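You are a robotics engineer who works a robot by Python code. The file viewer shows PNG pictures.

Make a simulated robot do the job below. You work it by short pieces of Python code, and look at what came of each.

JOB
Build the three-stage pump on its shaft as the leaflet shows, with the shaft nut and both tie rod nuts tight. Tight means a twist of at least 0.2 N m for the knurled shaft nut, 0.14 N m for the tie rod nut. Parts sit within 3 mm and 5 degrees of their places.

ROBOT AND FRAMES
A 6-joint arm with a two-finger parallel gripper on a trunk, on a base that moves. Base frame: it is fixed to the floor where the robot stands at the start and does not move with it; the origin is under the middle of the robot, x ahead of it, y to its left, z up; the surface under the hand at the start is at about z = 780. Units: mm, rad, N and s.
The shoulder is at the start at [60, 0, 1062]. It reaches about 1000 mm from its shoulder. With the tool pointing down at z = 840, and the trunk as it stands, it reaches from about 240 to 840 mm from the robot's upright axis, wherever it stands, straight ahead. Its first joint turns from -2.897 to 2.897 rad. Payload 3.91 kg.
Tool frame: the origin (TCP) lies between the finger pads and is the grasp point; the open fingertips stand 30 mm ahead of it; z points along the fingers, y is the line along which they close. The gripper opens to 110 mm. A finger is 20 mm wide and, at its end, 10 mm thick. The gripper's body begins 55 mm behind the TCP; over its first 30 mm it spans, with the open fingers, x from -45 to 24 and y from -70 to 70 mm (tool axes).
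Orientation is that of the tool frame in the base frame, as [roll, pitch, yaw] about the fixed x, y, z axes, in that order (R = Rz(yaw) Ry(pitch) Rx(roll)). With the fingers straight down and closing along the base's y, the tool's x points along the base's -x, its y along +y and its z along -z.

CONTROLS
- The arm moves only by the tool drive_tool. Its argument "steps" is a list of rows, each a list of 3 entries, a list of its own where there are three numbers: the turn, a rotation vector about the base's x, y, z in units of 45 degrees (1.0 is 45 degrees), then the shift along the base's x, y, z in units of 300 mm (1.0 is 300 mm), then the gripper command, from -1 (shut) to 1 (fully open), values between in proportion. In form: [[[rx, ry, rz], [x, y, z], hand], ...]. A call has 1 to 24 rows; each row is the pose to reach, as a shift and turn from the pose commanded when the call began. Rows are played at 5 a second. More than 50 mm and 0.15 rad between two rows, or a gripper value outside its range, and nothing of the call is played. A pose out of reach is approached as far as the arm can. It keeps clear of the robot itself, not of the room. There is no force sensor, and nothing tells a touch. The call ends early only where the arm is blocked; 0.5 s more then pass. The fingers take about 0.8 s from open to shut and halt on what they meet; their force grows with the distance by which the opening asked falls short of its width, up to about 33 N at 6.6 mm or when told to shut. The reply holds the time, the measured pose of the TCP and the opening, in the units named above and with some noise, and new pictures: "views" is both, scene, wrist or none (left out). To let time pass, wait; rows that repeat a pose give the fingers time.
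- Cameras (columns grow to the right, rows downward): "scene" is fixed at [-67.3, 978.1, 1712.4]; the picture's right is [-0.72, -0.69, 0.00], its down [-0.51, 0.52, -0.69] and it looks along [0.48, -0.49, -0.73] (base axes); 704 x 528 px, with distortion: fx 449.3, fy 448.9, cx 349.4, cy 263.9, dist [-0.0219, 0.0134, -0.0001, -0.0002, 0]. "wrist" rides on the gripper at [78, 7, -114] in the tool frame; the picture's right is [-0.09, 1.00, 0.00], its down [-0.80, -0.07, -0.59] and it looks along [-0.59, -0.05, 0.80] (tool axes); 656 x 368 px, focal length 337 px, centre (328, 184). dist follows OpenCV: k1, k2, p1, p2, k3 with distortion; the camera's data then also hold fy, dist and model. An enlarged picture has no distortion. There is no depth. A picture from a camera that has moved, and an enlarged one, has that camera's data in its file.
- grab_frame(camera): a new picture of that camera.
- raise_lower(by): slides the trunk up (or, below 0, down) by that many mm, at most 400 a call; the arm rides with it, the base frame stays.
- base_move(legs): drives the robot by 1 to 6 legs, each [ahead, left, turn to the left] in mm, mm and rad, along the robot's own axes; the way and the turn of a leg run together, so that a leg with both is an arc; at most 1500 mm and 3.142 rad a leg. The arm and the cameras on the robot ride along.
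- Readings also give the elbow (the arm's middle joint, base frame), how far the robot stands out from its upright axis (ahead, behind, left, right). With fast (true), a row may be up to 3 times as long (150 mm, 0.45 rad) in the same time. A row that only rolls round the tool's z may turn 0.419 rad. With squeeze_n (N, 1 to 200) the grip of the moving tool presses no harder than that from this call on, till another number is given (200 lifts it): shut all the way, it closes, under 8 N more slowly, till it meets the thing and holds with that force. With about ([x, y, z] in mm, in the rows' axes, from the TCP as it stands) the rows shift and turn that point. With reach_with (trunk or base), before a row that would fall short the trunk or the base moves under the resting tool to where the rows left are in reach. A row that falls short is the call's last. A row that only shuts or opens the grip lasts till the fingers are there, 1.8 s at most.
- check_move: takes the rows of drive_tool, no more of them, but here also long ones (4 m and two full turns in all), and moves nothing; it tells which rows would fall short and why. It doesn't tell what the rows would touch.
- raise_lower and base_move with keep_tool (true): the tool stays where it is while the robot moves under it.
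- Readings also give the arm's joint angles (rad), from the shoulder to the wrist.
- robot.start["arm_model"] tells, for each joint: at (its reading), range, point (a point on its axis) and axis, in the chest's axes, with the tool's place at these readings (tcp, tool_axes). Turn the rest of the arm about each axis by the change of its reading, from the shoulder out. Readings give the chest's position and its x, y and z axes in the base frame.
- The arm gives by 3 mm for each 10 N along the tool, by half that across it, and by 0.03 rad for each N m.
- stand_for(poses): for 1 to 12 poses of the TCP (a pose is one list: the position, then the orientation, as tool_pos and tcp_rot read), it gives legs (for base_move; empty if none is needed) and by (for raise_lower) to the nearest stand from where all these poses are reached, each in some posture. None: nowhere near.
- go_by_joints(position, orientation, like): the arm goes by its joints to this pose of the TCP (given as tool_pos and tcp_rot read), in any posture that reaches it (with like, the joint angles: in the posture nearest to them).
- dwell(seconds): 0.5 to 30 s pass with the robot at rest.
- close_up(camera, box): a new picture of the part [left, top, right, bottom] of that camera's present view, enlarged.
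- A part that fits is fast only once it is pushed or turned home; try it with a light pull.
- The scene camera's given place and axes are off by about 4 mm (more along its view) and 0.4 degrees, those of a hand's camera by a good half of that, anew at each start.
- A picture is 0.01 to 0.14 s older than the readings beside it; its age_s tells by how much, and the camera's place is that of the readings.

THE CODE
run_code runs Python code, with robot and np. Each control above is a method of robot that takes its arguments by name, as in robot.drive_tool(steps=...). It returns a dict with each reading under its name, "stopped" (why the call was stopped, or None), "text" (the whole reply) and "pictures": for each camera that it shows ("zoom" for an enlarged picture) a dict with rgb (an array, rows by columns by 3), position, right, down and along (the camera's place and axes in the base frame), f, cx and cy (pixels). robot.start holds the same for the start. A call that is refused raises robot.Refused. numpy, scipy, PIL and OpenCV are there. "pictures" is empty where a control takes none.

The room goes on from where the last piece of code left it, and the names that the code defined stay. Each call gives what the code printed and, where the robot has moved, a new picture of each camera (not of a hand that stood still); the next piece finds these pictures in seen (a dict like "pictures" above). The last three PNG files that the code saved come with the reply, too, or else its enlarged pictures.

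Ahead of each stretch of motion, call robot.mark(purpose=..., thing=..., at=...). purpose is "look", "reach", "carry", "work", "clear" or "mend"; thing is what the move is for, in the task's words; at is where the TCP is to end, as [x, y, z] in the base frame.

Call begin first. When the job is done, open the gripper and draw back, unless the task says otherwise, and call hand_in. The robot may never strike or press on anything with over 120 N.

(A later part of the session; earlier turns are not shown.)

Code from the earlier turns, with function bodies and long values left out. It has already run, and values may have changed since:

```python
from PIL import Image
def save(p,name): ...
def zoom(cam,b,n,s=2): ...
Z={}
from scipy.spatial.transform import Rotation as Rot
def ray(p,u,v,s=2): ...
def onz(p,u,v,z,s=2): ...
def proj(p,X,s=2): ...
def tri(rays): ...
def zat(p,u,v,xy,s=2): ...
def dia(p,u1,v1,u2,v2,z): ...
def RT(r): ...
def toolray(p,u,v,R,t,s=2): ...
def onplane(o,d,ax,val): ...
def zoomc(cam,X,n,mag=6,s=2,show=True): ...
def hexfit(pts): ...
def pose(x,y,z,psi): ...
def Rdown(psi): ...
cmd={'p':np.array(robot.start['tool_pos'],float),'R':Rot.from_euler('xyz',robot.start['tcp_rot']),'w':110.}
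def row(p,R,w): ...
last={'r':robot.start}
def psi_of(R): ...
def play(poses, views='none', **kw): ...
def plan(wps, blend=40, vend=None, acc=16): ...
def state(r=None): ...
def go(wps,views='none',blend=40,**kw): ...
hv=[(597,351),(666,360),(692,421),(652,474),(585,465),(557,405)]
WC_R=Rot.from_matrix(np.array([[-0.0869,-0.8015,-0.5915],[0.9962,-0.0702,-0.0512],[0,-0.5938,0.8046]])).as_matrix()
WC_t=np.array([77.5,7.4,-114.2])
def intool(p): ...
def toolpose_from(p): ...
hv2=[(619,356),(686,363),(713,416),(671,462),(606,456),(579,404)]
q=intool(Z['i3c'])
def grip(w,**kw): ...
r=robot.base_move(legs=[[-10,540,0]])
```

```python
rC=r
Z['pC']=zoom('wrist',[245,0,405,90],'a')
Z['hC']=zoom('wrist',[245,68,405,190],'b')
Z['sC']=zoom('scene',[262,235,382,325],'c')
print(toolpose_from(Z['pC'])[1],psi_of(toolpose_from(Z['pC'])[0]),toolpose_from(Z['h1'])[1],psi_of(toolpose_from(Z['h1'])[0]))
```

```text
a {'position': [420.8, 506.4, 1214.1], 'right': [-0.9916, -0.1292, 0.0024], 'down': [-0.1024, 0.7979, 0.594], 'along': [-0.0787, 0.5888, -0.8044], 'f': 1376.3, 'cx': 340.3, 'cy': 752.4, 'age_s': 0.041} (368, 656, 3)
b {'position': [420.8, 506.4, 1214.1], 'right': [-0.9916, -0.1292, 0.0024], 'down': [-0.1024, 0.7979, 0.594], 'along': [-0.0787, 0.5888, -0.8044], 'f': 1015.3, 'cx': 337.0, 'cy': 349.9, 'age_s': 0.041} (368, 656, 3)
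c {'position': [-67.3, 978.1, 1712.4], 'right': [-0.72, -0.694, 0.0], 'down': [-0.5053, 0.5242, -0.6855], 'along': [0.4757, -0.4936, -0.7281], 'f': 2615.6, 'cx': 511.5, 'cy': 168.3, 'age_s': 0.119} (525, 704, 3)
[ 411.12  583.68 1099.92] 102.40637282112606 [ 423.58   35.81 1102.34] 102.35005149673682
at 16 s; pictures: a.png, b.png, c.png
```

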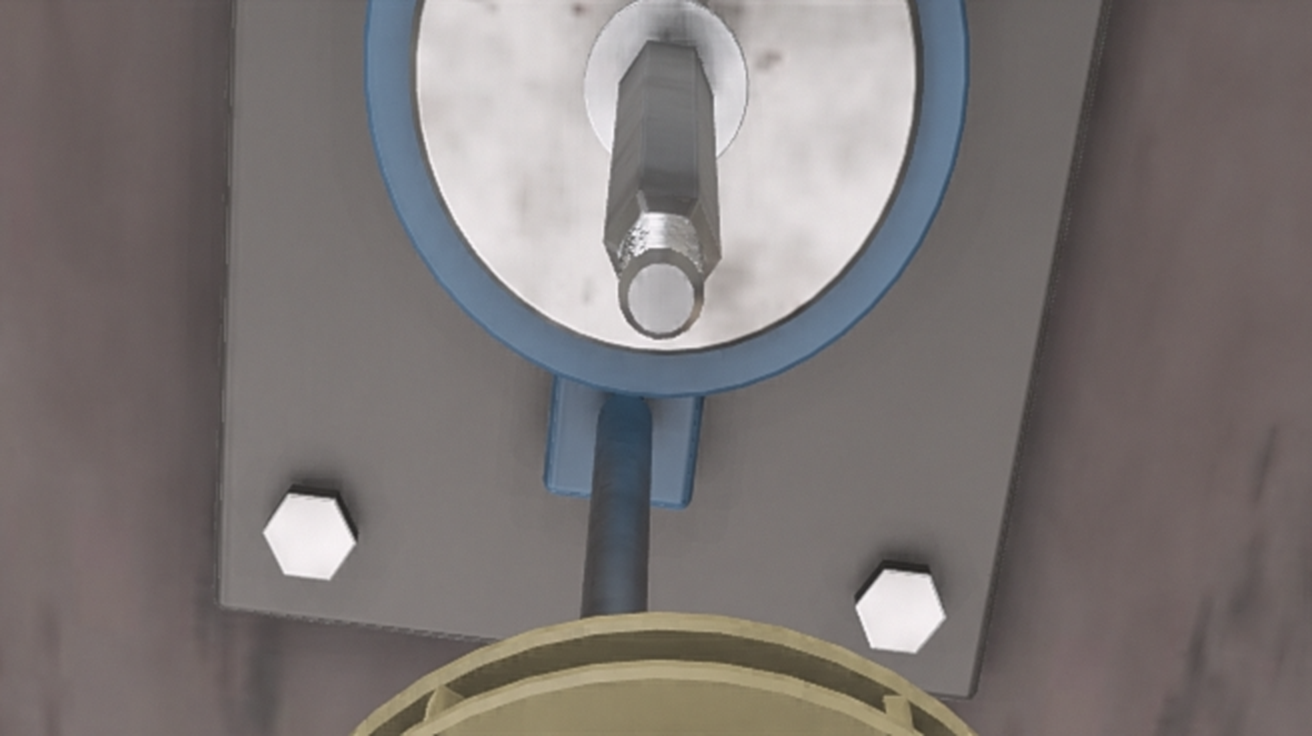

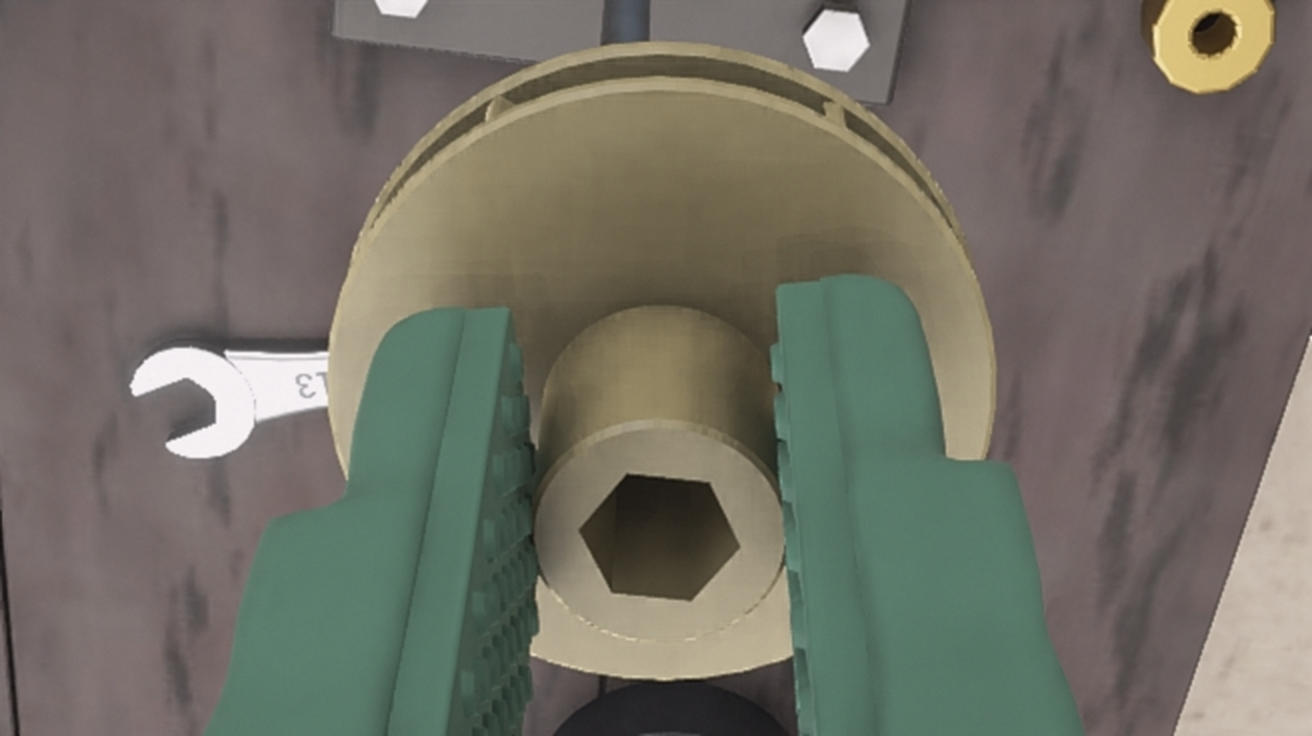

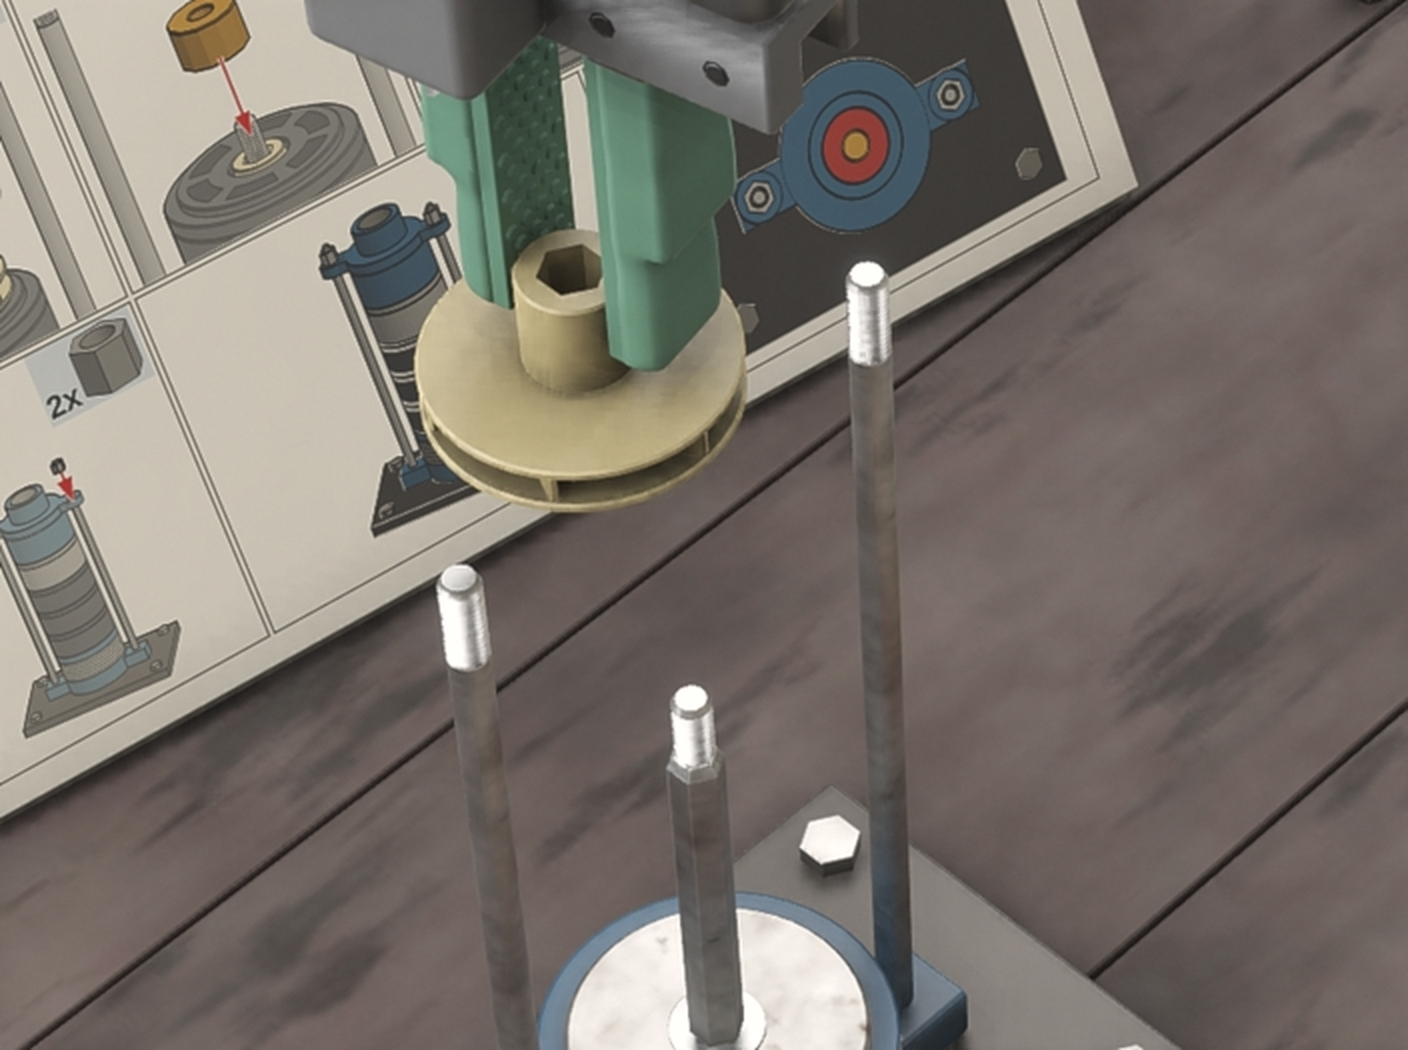

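```python
def sheet(ps,n,cols=2):
    ims=[Image.fromarray(p['rgb']) for p in ps]; w=max(i.width for i in ims); h=max(i.height for i in ims)
    S=Image.new('RGB',(w*cols,h*((len(ims)+cols-1)//cols)))
    for k,i in enumerate(ims): S.paste(i,(w*(k%cols),h*(k//cols)))
    S.save(n+'.png'); return w,h
Z['i2C']=zoomc('wrist',[754,783,800],'x',mag=6,show=False)
Z['d3C']=zoomc('wrist',[618,850,810],'x',mag=6,show=False)
Z['d2C']=zoomc('wrist',[373,859,810],'x',mag=6,show=False)
Z['snC']=zoomc('wrist',[288,634,796],'x',mag=8,show=False)
print(sheet([Z[k] for k in('i2C','d3C','d2C','snC')],'a'))
Z['sRL']=zoomc('scene',[412,621,1020],'x',mag=24,show=False)
Z['sRR']=zoomc('scene',[413,520,1020],'x',mag=24,show=False)
Z['sSH']=zoomc('scene',[412,571,940],'x',mag=24,show=False)
Z['sHub']=zoomc('scene',[410,590,1080],'x',mag=24,show=False)
print(sheet([Z[k] for k in('sRL','sRR','sSH','sHub')],'b'))
Z['sB1']=zoomc('scene',[458,645,793],'x',mag=24,show=False)
Z['sB2']=zoomc('scene',[458,495,793],'x',mag=24,show=False)
Z['sB3']=zoomc('scene',[366,494,793],'x',mag=24,show=False)
Z['sB4']=zoomc('scene',[365,644,793],'x',mag=24,show=False)
print(sheet([Z[k] for k in('sB1','sB2','sB3','sB4')],'c'))
```

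```text
(656, 368)
(704, 525)
(704, 525)
at 16 s; pictures: a.png, b.png, c.png
```

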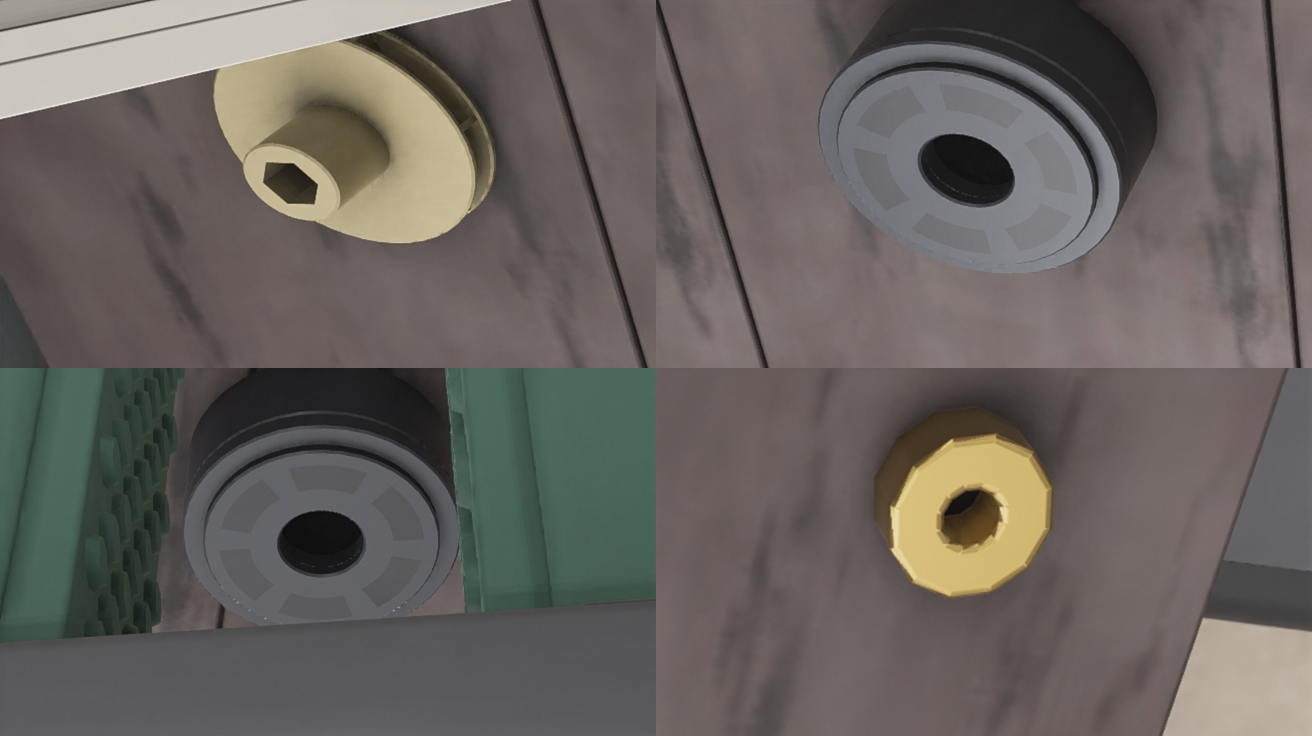

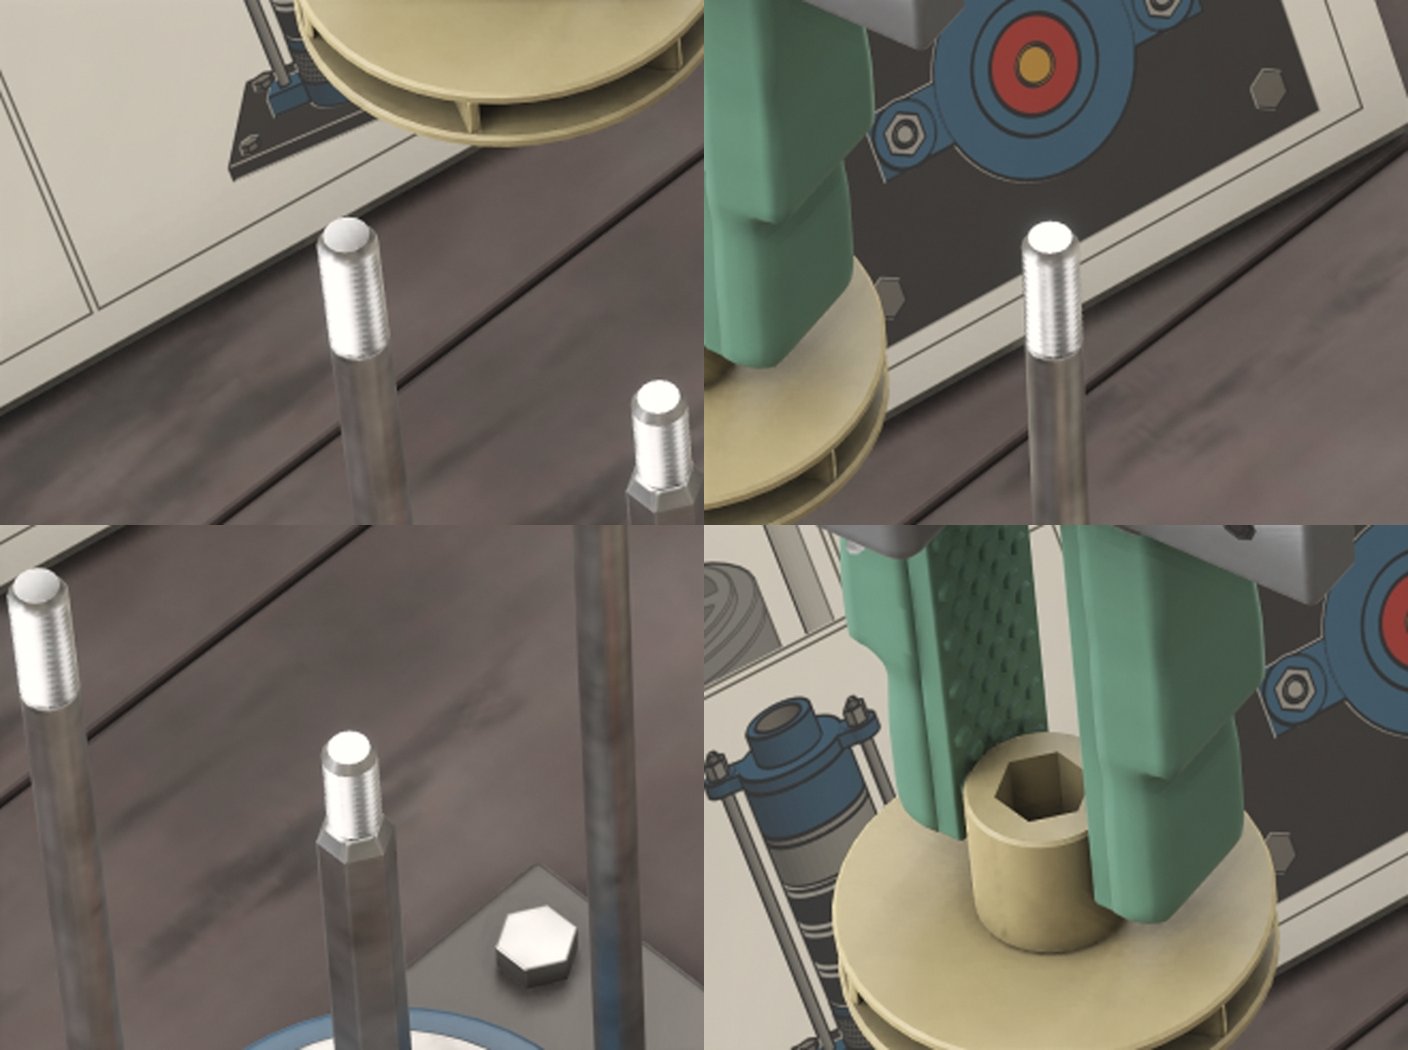

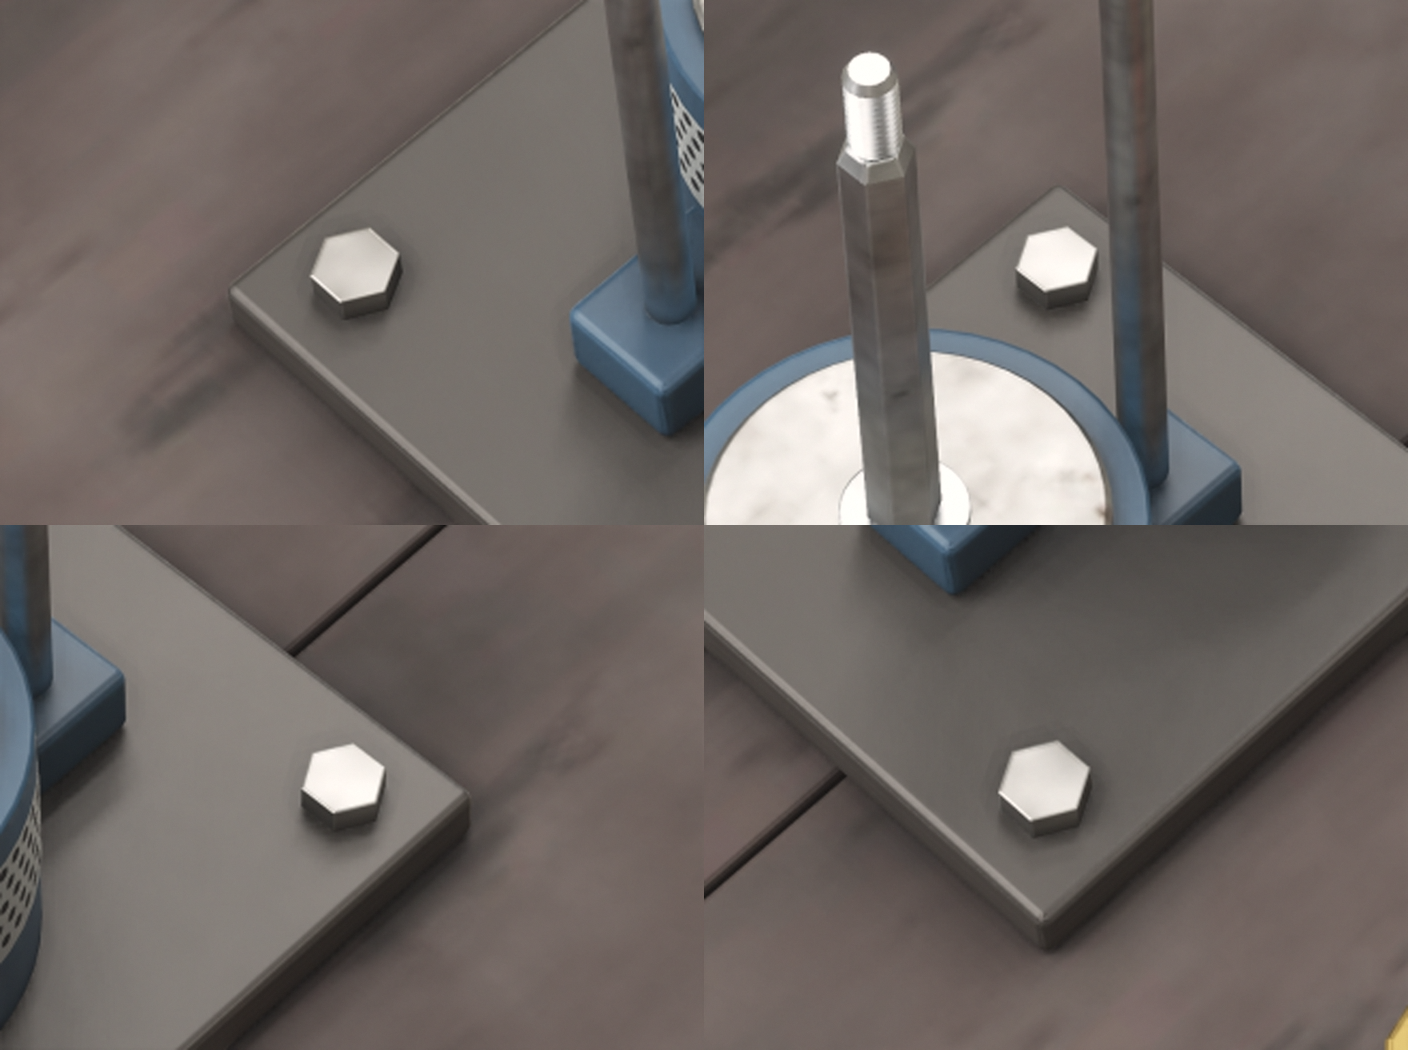

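```python
from scipy.optimize import least_squares
def nrm(p,u,v,s): return np.array([((u+.5)/s-p['cx'])/p['f'],((v+.5)/s-p['cy'])/p['f']])
def campose(p): return Rot.from_matrix(np.array([p['right'],p['down'],p['along']]).T),np.array(p['position'],float)
SC0=campose(Z['p'])
VIEWS={}; OBS=[]; PTS={}
def addview(name,p,r=None):
    R,t=toolpose_from(p); VIEWS[name]=(R,t)
def ob(view,p,u,v,s,name,sig=0.2):
    cam='s' if abs(p['position'][2]-1712.4)<.01 else 'w'
    OBS.append((cam,view,nrm(p,u,v,s),name,sig))
for n,k in [('0','w'),('1','i3b'),('2','i3c'),('B','h1'),('C','pC')]: addview(n,Z[k])
for n,X in dict(nut1=[564,192,790],nut2=[510,207,790],earA=[655,205,822],earB=[656,103,822],head=[655,154,844],dif1=[390,266,812],dif2=[373,859,812],dif3=[618,850,812],imp2=[754,783,808],imp3=[803,161,808],snut=[288,634,796],imp1=[294,413,808],seat=[412,134,818],pop=[289,536,810],T_hub1=[-5,0,20]).items(): PTS[n]=np.array(X,float)
ob('0',Z['w'],1220,87,2,'nut1',.6);ob('0',Z['w'],1209,336,2,'earA',.6);ob('0',Z['w'],946,356,2,'earB',.6);ob('0',Z['w'],1116,374,2,'head',.6)
ob('1',Z['i3b'],*np.mean(hv,0),2,'imp3');ob('2',Z['i3c'],*np.mean(hv2,0),2,'imp3')
ob('B',Z['headB'],576,115,2,'earB',.3);ob('B',Z['headB'],691,579,2,'earA',.3);ob('B',Z['headB'],583,408,2,'head',.3);ob('B',Z['headB'],1147,511,2,'nut1',.3)
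ob('B',Z['h1'],267,363,2,'nut2',.4);ob('B',Z['h1'],659,619,2,'dif1',.5)
ob('C',Z['pC'],661,298,2,'P_shaft');ob('C',Z['pC'],309.5,536,2,'P_B1');ob('C',Z['pC'],900,611,2,'P_B4');ob('C',Z['pC'],666,89,2,'P_collar',.4)
ob('C',Z['i2C'],290,183,1,'imp2',.4);ob('C',Z['d3C'],966-656,170,1,'dif3',.4);ob('C',Z['d2C'],321,543-368,1,'dif2',.4);ob('C',Z['snC'],972-656,517-368,1,'snut',.4)
ob('C',Z['hC'],660,537.7,2,'T_hub1',.1);ob('C',Z['sHub'],1043.5-704,787-525,1,'T_hub1');ob('B',Z['handB'],653,708,2,'T_hub1',.4)
for k,u,v,s,n,sg in [('r',553,488,2,'nut1',.3),('r',654,591,2,'nut2',.3),('r',318,300,2,'earA',.3),('r',526,158,2,'earB',.3),('r',425,174,2,'head',.3),('r',843,846,2,'dif1',.4),('r',1064,564,2,'seat',.4),('l',739,843,2,'dif2',.5),('l',392,413,2,'dif3',.5),('i2',697,481,2,'imp2',.2),('i1',713,481,2,'imp1',.2),('n',392,864,2,'snut',.3),('n',713,526,2,'pop',.3),
  ('sRL',346,234,1,'P_rodL',.15),('sRR',1050-704,237,1,'P_rodR',.15),('sSH',349,747-525,1,'P_shaft',.15),('sB1',355.5,265,1,'P_B1',.15),('sB2',1056.5-704,259,1,'P_B2',.15),('sB3',344,778-525,1,'P_B3',.15),('sB4',1045-704,781-525,1,'P_B4',.15),('sh',729,790,2,'P_collar',.3)]:
    ob(None,Z[k],u,v,s,n,sg)
FT={'F_a':(10,-25),'F_b':(10,25),'F_c':(10,-9.2),'F_d':(10,9.2),'F_e':(10,55),'F_f':(-10,-55),'F_g':(10,-55),'F_h':(-10,9.2),'F_i':(-10,-9.2)}
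ob('1',Z['f50'],267,322,2,'F_a',.4);ob('1',Z['f50'],911,266,2,'F_b',.4);ob('C',Z['hC'],508,308,2,'F_c',.4);ob('C',Z['hC'],779,286,2,'F_d',.4);ob('0',Z['w'],457,192,2,'F_e',.5)
ob('0',Z['g'],595,799,2,'F_f',.7);ob('0',Z['g'],668,822,2,'F_g',.7);ob('C',Z['sHub'],1097-704,900-525,1,'F_h',.6);ob('C',Z['sHub'],960-704,841-525,1,'F_i',.6)
PUMP0=np.array([412,570.3,0.01,46.5,75,793,50.3,1026,948.6,843.4,1.4])
def pumppt(q,n):
    cx,cy,yw,a,b,zb,d,zr,zs,zc,g=q
    L={'B1':(a,b,zb),'B2':(a,-b,zb),'B3':(-a,-b,zb),'B4':(-a,b,zb),'rodL':(0,d,zr),'rodR':(0,-d,zr),'shaft':(0,0,zs),'collar':(0,0,zc)}[n]
    return np.array([cx+np.cos(yw)*L[0]-np.sin(yw)*L[1],cy+np.sin(yw)*L[0]+np.cos(yw)*L[1],L[2]])
EQZ=[('nut1','nut2'),('earA','earB'),('dif1','dif2'),('dif1','dif3'),('imp1','imp2'),('imp1','imp3')]
EXTRA=[]
SOL={}
def BA(verbose=True,sp=0.7,sr=2e-3):
    vn=list(VIEWS); pn=list(PTS)
    def unpack(x):
        d={'sc':(Rot.from_rotvec(x[0:3]*1e-3)*SC0[0],SC0[1]+x[3:6]),'wc':(Rot.from_rotvec(x[6:9]*1e-3)*Rot.from_matrix(WC_R),WC_t+x[9:12]),'pump':x[12:23]}
        i=23; d['v']={}
        for n in vn: d['v'][n]=(Rot.from_rotvec(x[i:i+3]*1e-3)*VIEWS[n][0],VIEWS[n][1]+x[i+3:i+6]); i+=6
        d['p']={}
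        for n in pn: d['p'][n]=x[i:i+3]; i+=3
        return d
    def res(x):
        d=unpack(x); out=[]
        Ms={n:(v[0].as_matrix(),v[1]) for n,v in d['v'].items()}; Sm=d['sc'][0].as_matrix(); Wm=d['wc'][0].as_matrix()
        for cam,view,m,n,sg in OBS:
            if n[:2]=='P_': X=pumppt(d['pump'],n[2:])
            elif n[:2]=='F_': a,b=FT[n]; X=Ms[view][0]@np.array([a,b+np.sign(b)*d['pump'][10],30])+Ms[view][1]
            elif n[:2]=='T_': X=Ms[view][0]@d['p'][n]+Ms[view][1]
            else: X=d['p'][n]
            if cam=='s': c=Sm.T@(X-d['sc'][1])
            else: c=Wm.T@(Ms[view][0].T@(X-Ms[view][1])-d['wc'][1])
            out+=list((c[:2]-m*c[2])/sg)
        out+=list(x[0:3]/6)+list(x[3:6]/4)+list(x[6:9]/4)+list(x[9:12]/2)
        for k in range(len(vn)): out+=list(x[23+6*k:26+6*k]*1e-3/sr)+list(x[26+6*k:29+6*k]/sp)
        for a,b in EQZ: out.append((d['p'][a][2]-d['p'][b][2])/.1)
        for n in pn: out+=list((d['p'][n]-PTS[n])/30)
        for f in EXTRA: out+=list(np.atleast_1d(f(d)))
        return np.array(out)
    x0=np.concatenate([np.zeros(12),PUMP0,np.zeros(6*len(vn))]+[PTS[n] for n in pn])
    s=least_squares(res,x0,loss='soft_l1',f_scale=2,x_scale='jac'); d=unpack(s.x); SOL.update(d); SOL['x']=s.x
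    cov=np.linalg.inv(s.jac.T@s.jac); sd=np.sqrt(np.diag(cov))
    if verbose:
        print('cost',s.cost,'n',len(s.fun)-len(x0)); print('scene',s.x[:6],sd[:6]); print('wrist',s.x[6:12],sd[6:12]); print('pump',d['pump'],'yawdeg',np.degrees(d['pump'][2]))
        for k,n in enumerate(vn): print('view',n,s.x[23+6*k:29+6*k])
        for n in pn: print(n,d['p'][n],end='; ')
        print(); print([(o[0],o[1],o[3],np.round(s.fun[2*i:2*i+2]*o[4],2).tolist()) for i,o in enumerate(OBS) if np.abs(s.fun[2*i:2*i+2]).max()>1.8])
    return d
d=BA()
Rv,tv=d['v']['C']; print('hub world',Rv.apply(d['p']['T_hub1'])+tv,'shaft',pumppt(d['pump'],'shaft'),tv,(Rv*Rdown(102.4).inv()).as_rotvec()*1000)
```

```text
cost 9.80633363559468 n 101
scene [ 3.97 -3.56 -0.44 -0.46 -5.85 -2.69] [1.05 1.24 1.25 1.5  1.46 2.02]
wrist [ 2.21 -1.27  0.76 -0.73  1.08  1.73] [1.35 1.7  1.95 0.42 0.3  0.58]
pump [ 413.82  568.11    0.01   45.1    75.14  792.52   50.07 1023.54  946.35  840.63    1.1 ] yawdeg 0.3214543927878085
view 0 [ 0.19 -0.04 -0.42  0.38  0.16 -0.22]
view 1 [-0.29  0.26 -0.01 -0.33 -0.39 -0.09]
view 2 [ 0.06 -0.06  0.02  0.33  0.39  0.16]
view B [ 0.04 -0.26 -0.49 -0.84 -0.69  0.38]
view C [ 0.63 -0.09  1.07  0.37  0.68 -0.14]
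nut1 [565.65 191.25 788.66]; nut2 [511.91 204.96 788.66]; earA [656.65 203.54 820.57]; earB [657.07 102.84 820.56]; head [656.83 153.31 842.84]; dif1 [391.04 265.85 810.39]; dif2 [375.07 856.95 810.39]; dif3 [621.15 847.3  810.4 ]; imp2 [755.92 780.81 807.23]; imp3 [803.53 161.29 807.23]; snut [291.   631.43 792.77]; imp1 [294.6  412.55 807.23]; seat [411.93 134.68 817.33]; pop [290.1  535.7  810.58]; T_hub1 [-4.95  0.03 19.19]; 
[]
hub world [ 410.35  589.21 1080.59] shaft [413.82 568.11 946.35] [ 411.49  584.36 1099.78] [0.65 2.14 1.18]
at 16 s; pictures: none, as the robot has not moved
```

```python
def cal(p,view=None):
    q=dict(p)
    if abs(p['position'][2]-1712.4)<.01: R,t=SOL['sc']
    else:
        Rv,tv=SOL['v'][view] if view else toolpose_from(p); R=Rv*SOL['wc'][0]; t=tv+Rv.apply(SOL['wc'][1])
    q['position']=t; q['right'],q['down'],q['along']=R.as_matrix().T; return q
def intool(p):
    q=dict(p); q['position']=SOL['wc'][1]; q['right'],q['down'],q['along']=SOL['wc'][0].as_matrix().T; return q
def ray(p,u,v,s=2):
    m=nrm(p,u,v,s); d=np.array(p['along'])+np.array(p['right'])*m[0]+np.array(p['down'])*m[1]
    return np.array(p['position'],float),d/np.linalg.norm(d)
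def proj(p,X,s=2):
    X=np.atleast_2d(X)-np.array(p['position']); z=X@np.array(p['along'])
    u=p['cx']+p['f']*(X@np.array(p['right']))/z; v=p['cy']+p['f']*(X@np.array(p['down']))/z
    return np.stack([u*s-.5,v*s-.5],-1)
print('shaft hex',hexfit([onz(cal(Z['pC'],'C'),u,v,924.5) for u,v in [(604,243),(637,196),(696,203),(720,259)]]),hexfit([onz(cal(Z['pC'],'C'),u,v,840.6) for u,v in [(620,82),(647,41),(695,46),(713,92)]]))
print('hub hex',hexfit([onz(cal(Z['hC'],'C'),u,v,1080.6) for u,v in [(627,473),(709,483),(740,544),(692,602),(611,593),(580,532)]]))
SH=pumppt(SOL['pump'],'shaft')
cmd['p']=np.array([412.5,583.4,1101.8])
tgt=cmd['p']+np.array([3.47,-21.1,0]); 
r=go([dict(p=[tgt[0],tgt[1],1088],v=20,b=12),dict(p=[tgt[0],tgt[1],1002],v=30)])
Z['pD']=zoom('wrist',[215,0,435,190],'a'); Z['sD']=zoomc('scene',[414,568,950],'b',mag=8)
print(toolpose_from(Z['pD'])[1])
```

```text
shaft hex (array([413.78, 568.89]), np.float64(5.61), np.float64(0.7), np.float64(0.17)) (array([413.65, 568.23]), np.float64(5.66), np.float64(1.7), np.float64(0.13))
hub hex (array([410.37, 589.29]), np.float64(6.2), np.float64(1.0), np.float64(0.22))
6 rows
t 17.9 pos [413.7, 562.1, 1004.6] err [-2.27 -0.2   2.6 ] psi 102.54 roterr(mrad) [0.63 1.77 0.63] w 18.4 J [-0.216, 0.386, 0.0, 1.881, 0.0, 0.874, -1.571] base [-11.2, 547.5, 0.009] chest [-9.7, 549.3, 1062.9]
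a {'position': [424.2, 483.7, 1118.6], 'right': [-0.9914, -0.1309, 0.0021], 'down': [-0.1039, 0.7971, 0.5948], 'along': [-0.0795, 0.5895, -0.8038], 'f': 651.9, 'cx': 333.8, 'cy': 356.4, 'age_s': 0.049} (368, 656, 3)
[ 414.41  561.08 1004.5 ]
at 18 s; pictures: scene, wrist, a.png, b.png
```

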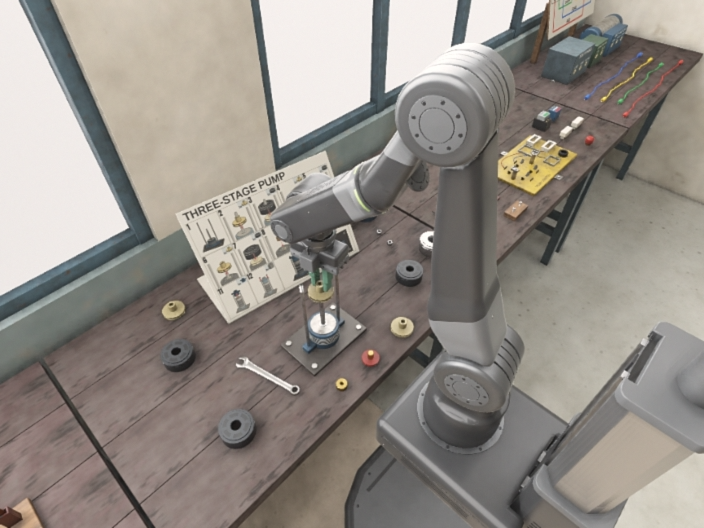

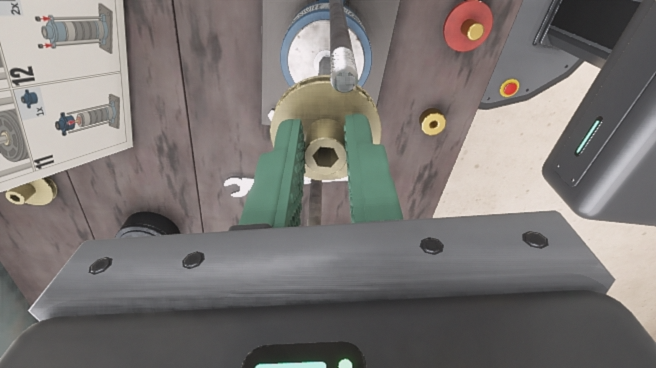

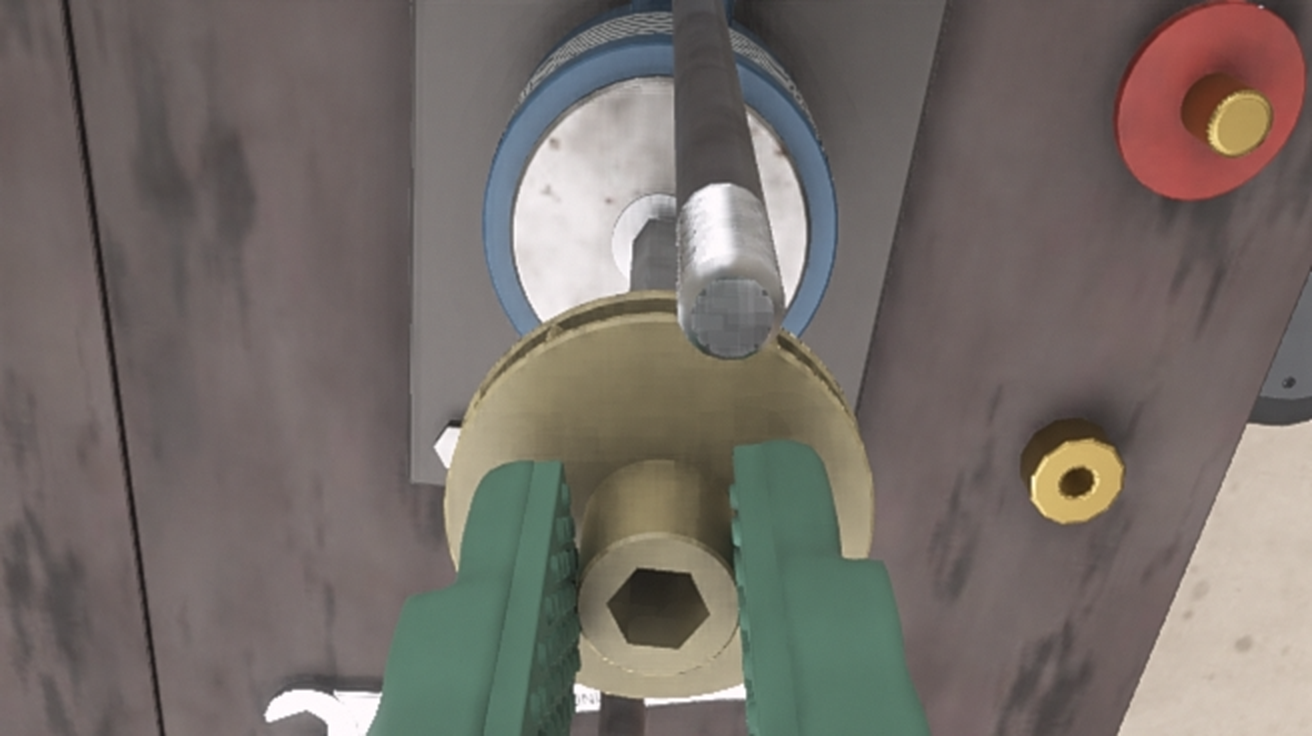

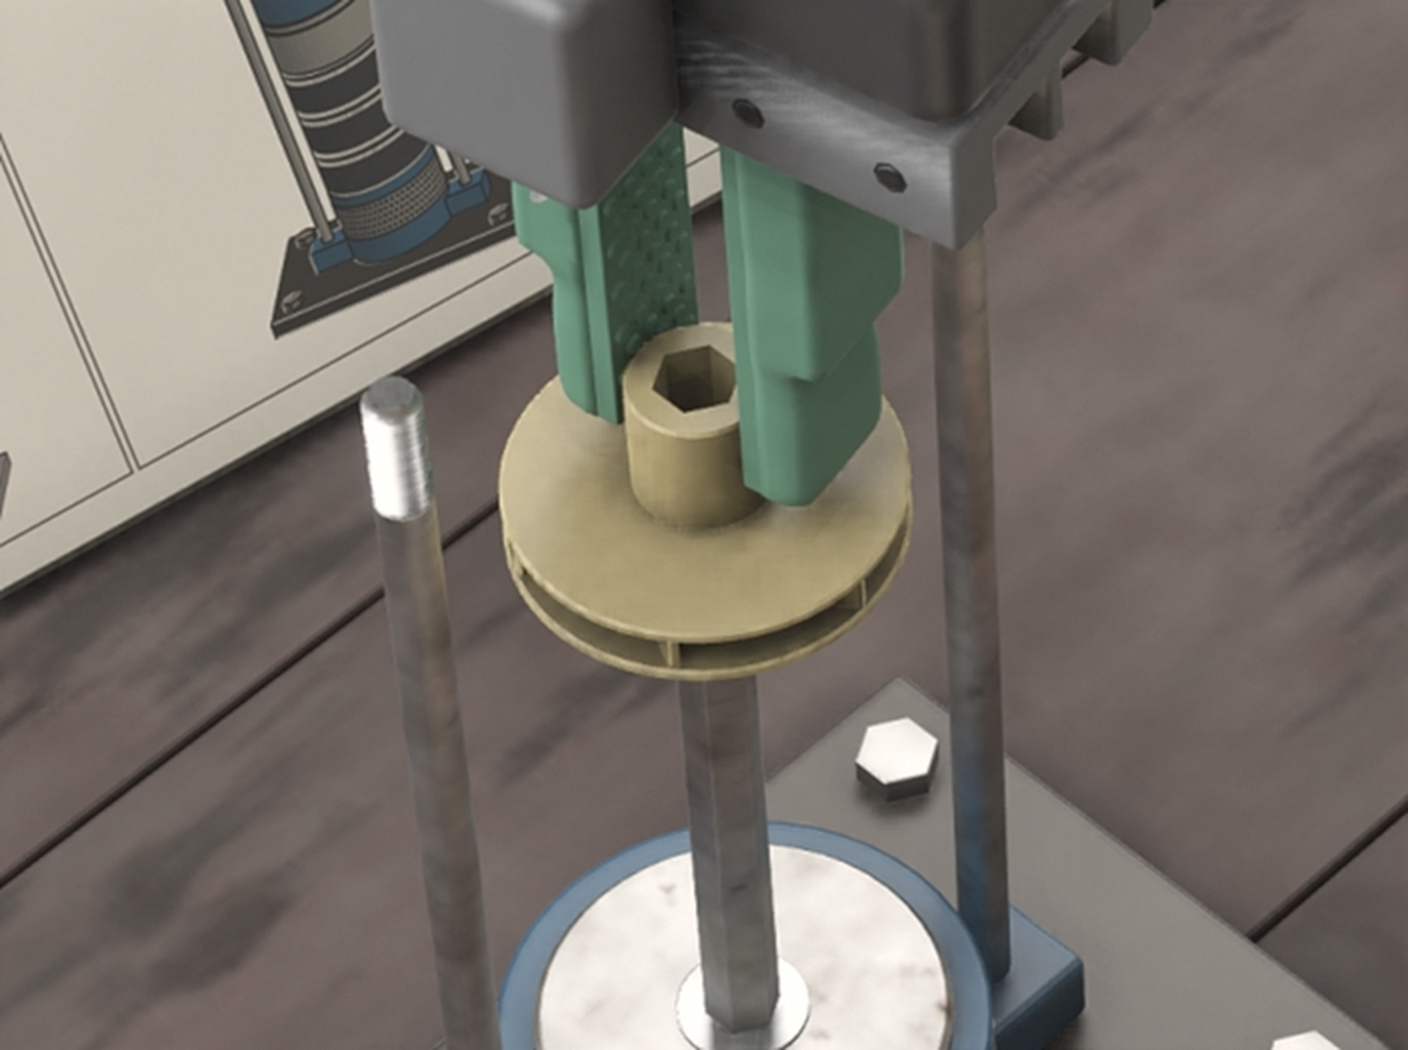

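```python
addview('D',Z['pD'])
ob('D',Z['pD'],731,317,2,'P_rodR',.2);ob('D',Z['pD'],1076,482,2,'snut',.5);ob('D',Z['pD'],1240,122,2,'pop',.4);ob('D',Z['pD'],660,243,2,'P_collar',.5)
ob('D',Z['sD'],696,378.7,2,'T_hub1',.15)
d=BA(sp=1.0)
Rv,tv=d['v']['D']; SH=pumppt(d['pump'],'shaft'); print('hub world',Rv.apply(d['p']['T_hub1'])+tv,'bottom',Rv.apply(d['p']['T_hub1']+[0,0,28])+tv,'shaft',SH,tv,(Rv*Rdown(102.4).inv()).as_rotvec()*1000)
for n in('rodL','rodR'): print(n,Rv.inv().apply(pumppt(d['pump'],n)-tv))
```

```text
cost 10.597382408224835 n 111
scene [ 3.87 -3.74 -0.64 -0.01 -6.67 -3.16] [1.09 1.25 1.37 1.54 1.5  2.07]
wrist [ 2.13 -1.34  0.92 -0.77  1.07  1.84] [1.26 1.56 1.94 0.4  0.28 0.57]
pump [ 413.87  567.53    0.01   45.06   75.06  793.14   50.01 1023.87  946.77  841.26    1.09] yawdeg 0.3133951931990692
view 0 [ 0.31  0.03 -0.37  0.41  0.15 -0.1 ]
view 1 [-0.15  0.16 -0.01 -0.43 -0.41 -0.12]
view 2 [ 0.03 -0.04  0.01  0.43  0.41  0.22]
view B [ 0.22 -0.47 -0.66 -0.97 -0.98  0.77]
view C [ 0.68 -0.18  1.1   0.4   0.07  0.2 ]
view D [-0.16 -0.04 -0.01  0.06  1.17 -0.77]
nut1 [565.56 190.9  789.21]; nut2 [511.85 204.63 789.21]; earA [656.5  203.16 821.09]; earB [656.9  102.52 821.08]; head [656.68 152.96 843.33]; dif1 [391.06 265.53 810.99]; dif2 [375.19 856.09 810.99]; dif3 [621.04 846.4  811.  ]; imp2 [755.62 779.94 807.91]; imp3 [803.2  161.35 807.9 ]; snut [291.26 630.82 793.27]; imp1 [294.71 412.2  807.91]; seat [412.02 134.31 817.72]; pop [290.46 534.82 810.57]; T_hub1 [-5.02 -0.01 19.32]; 
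[]
hub world [413.36 567.17 984.42] bottom [413.3  567.2  956.42] shaft [413.87 567.53 946.77] [ 414.47  562.26 1003.74] [0.89 1.98 1.8 ]
rodL [-54.19 -11.07 -20.09]
rodR [ 43.58  10.05 -20.18]
at 18 s; pictures: none, as the robot has not moved
```

```python
tg=cmd['p']+[0.55,0.35,0]
r=go([dict(p=tg+[0,0,-6],v=6,b=2),dict(p=tg+[0,0,-42],v=9)])
Z['pE']=zoom('wrist',[215,0,435,190],'a'); Z['sE']=zoomc('scene',[414,568,940],'b',mag=6)
print(toolpose_from(Z['pE'])[1])
```

```text
6 rows
t 19.5 pos [415.3, 563.5, 961.4] err [-1.22  0.85  1.4 ] psi 102.54 roterr(mrad) [0.2  3.72 0.63] w 18.4 J [-0.218, 0.482, 0.0, 1.92, 0.0, 0.744, -1.569] base [-11.3, 547.5, 0.009] chest [-9.8, 549.3, 1062.9]
a {'position': [426.7, 485.7, 1075.4], 'right': [-0.9917, -0.128, 0.003], 'down': [-0.1012, 0.7981, 0.5939], 'along': [-0.0785, 0.5887, -0.8045], 'f': 651.9, 'cx': 333.8, 'cy': 356.4, 'age_s': 0.037} (368, 656, 3)
[417.05 562.97 961.21]
at 19 s; pictures: scene, wrist, a.png, b.png
```

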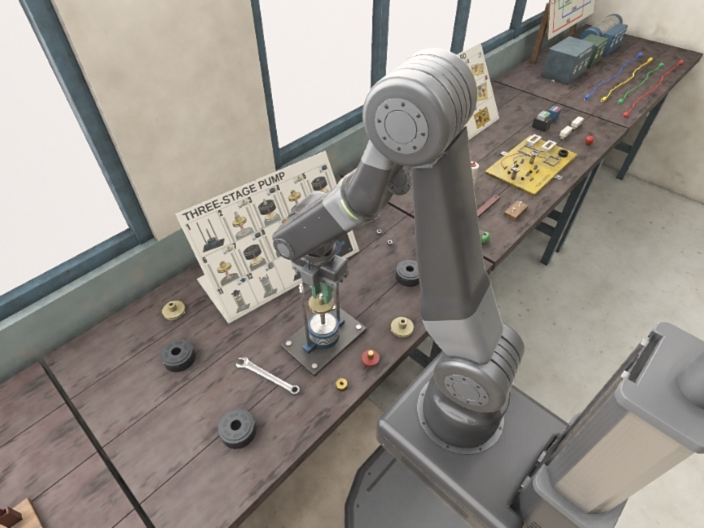

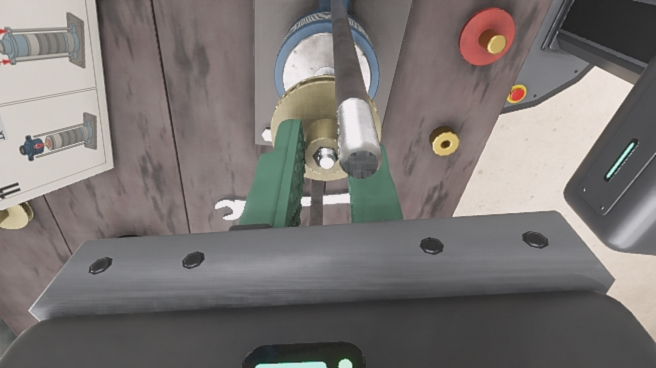

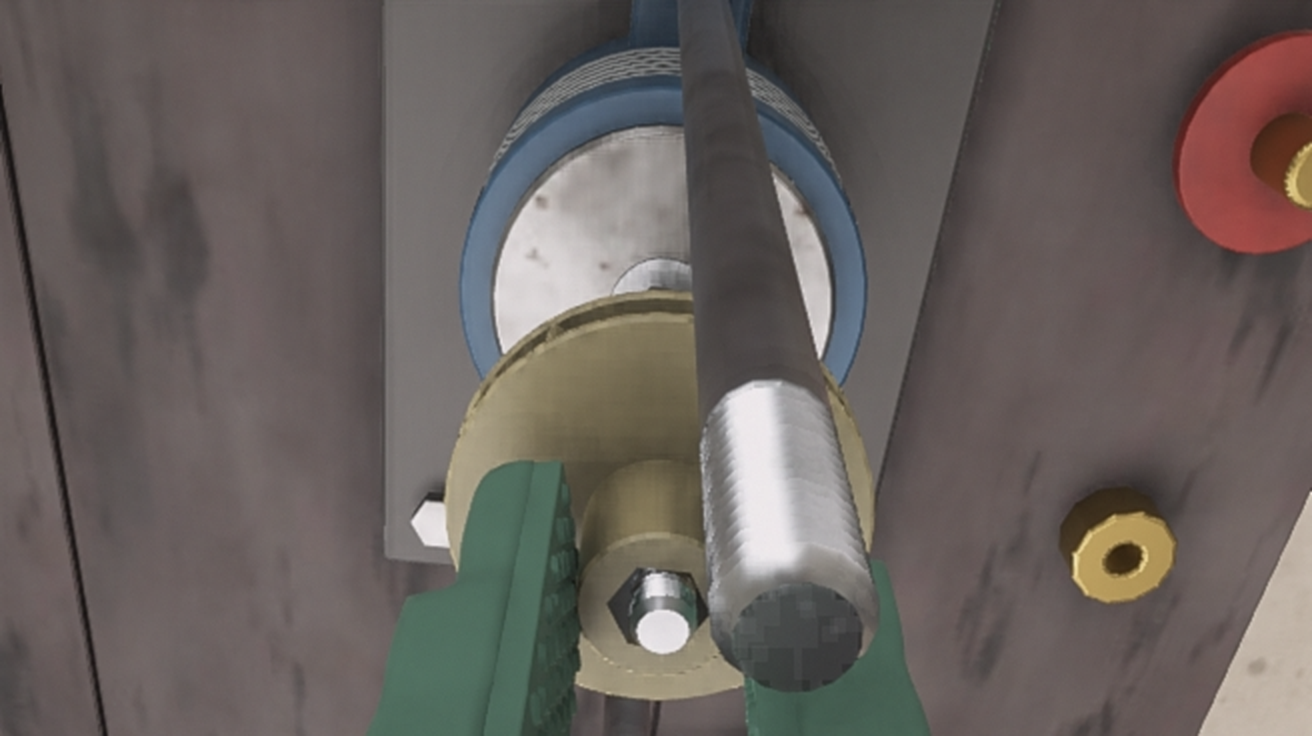

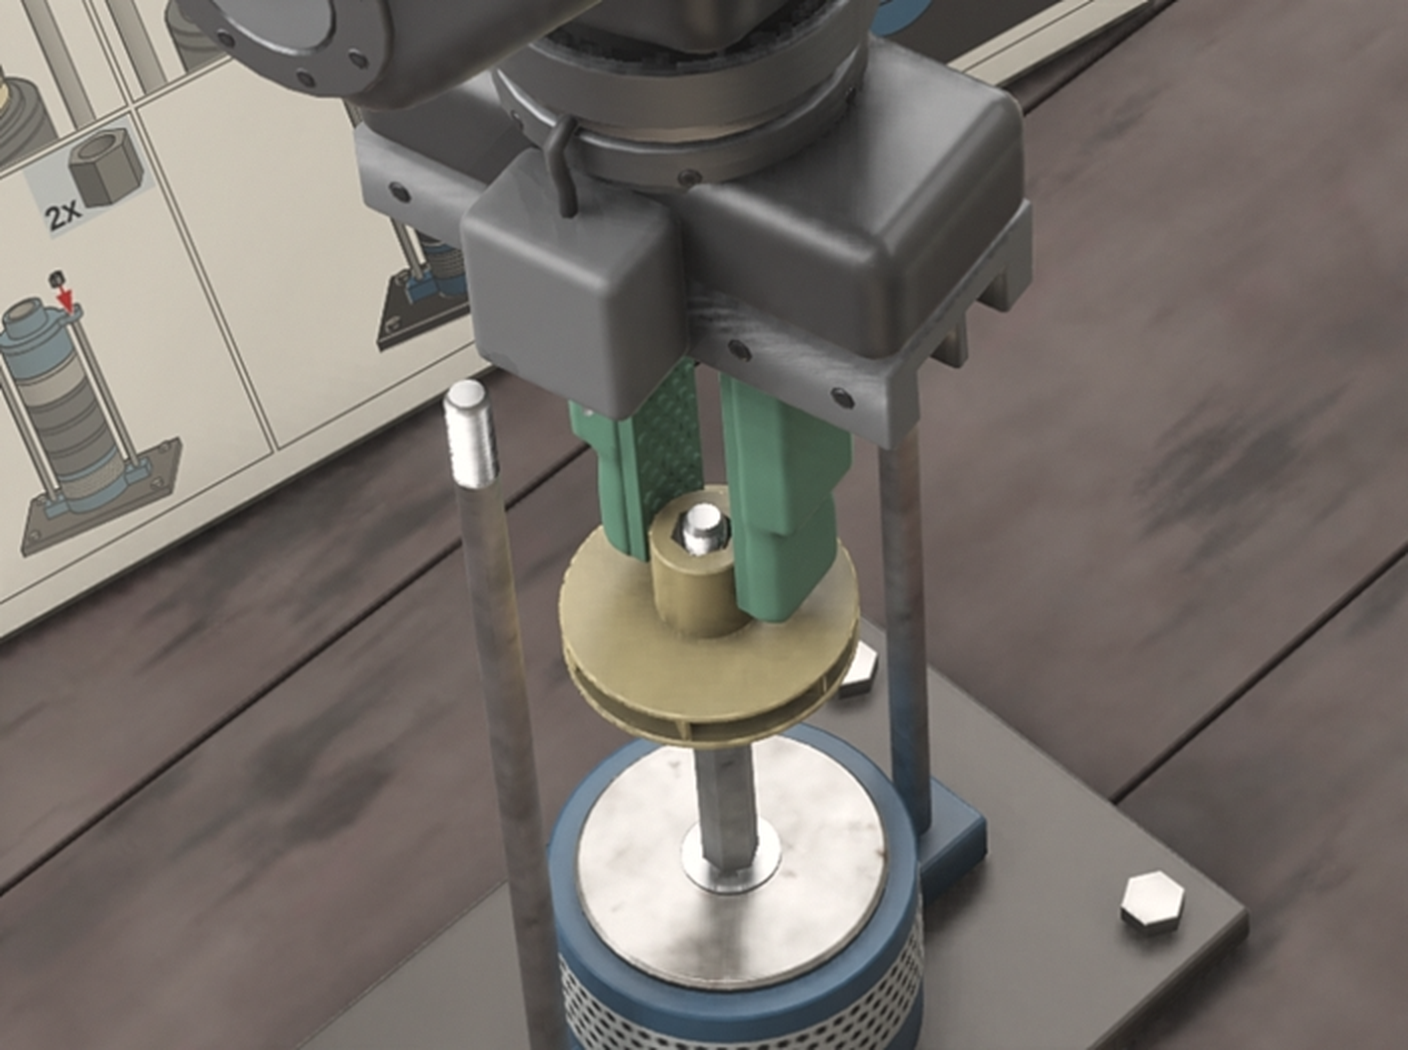

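```python
addview('E',Z['pE'])
ob('E',Z['pE'],797,638,2,'P_rodR',.15);ob('E',Z['pE'],662,631,2,'P_shaft',.2);ob('E',Z['pE'],1124,560,2,'snut',.5)
d=BA(False,sp=1.0); Rv,tv=d['v']['E']; print(tv,Rv.apply(d['p']['T_hub1'])+tv,pumppt(d['pump'],'shaft'))
dx=pumppt(d['pump'],'shaft')[:2]-(Rv.apply(d['p']['T_hub1'])+tv)[:2]; print(dx)
r=go([dict(p=cmd['p']+[dx[0],dx[1],906.5-tv[2]],v=14)])
Z['sF']=zoomc('scene',[414,568,940],'a',mag=5)
```

```text
[415.98 562.8  961.15] [414.85 567.69 941.83] [414.31 567.63 946.75]
[-0.54 -0.06]
5 rows
t 20.8 pos [414.3, 563.2, 908.1] err [-1.68  0.61  2.75] psi 102.42 roterr(mrad) [ 0.63  1.77 -1.37] w 18.4 J [-0.218, 0.611, 0.0, 1.957, 0.0, 0.574, -1.567] base [-11.2, 547.5, 0.009] chest [-9.9, 548.0, 1062.6]
at 21 s; pictures: scene, wrist, a.png
```

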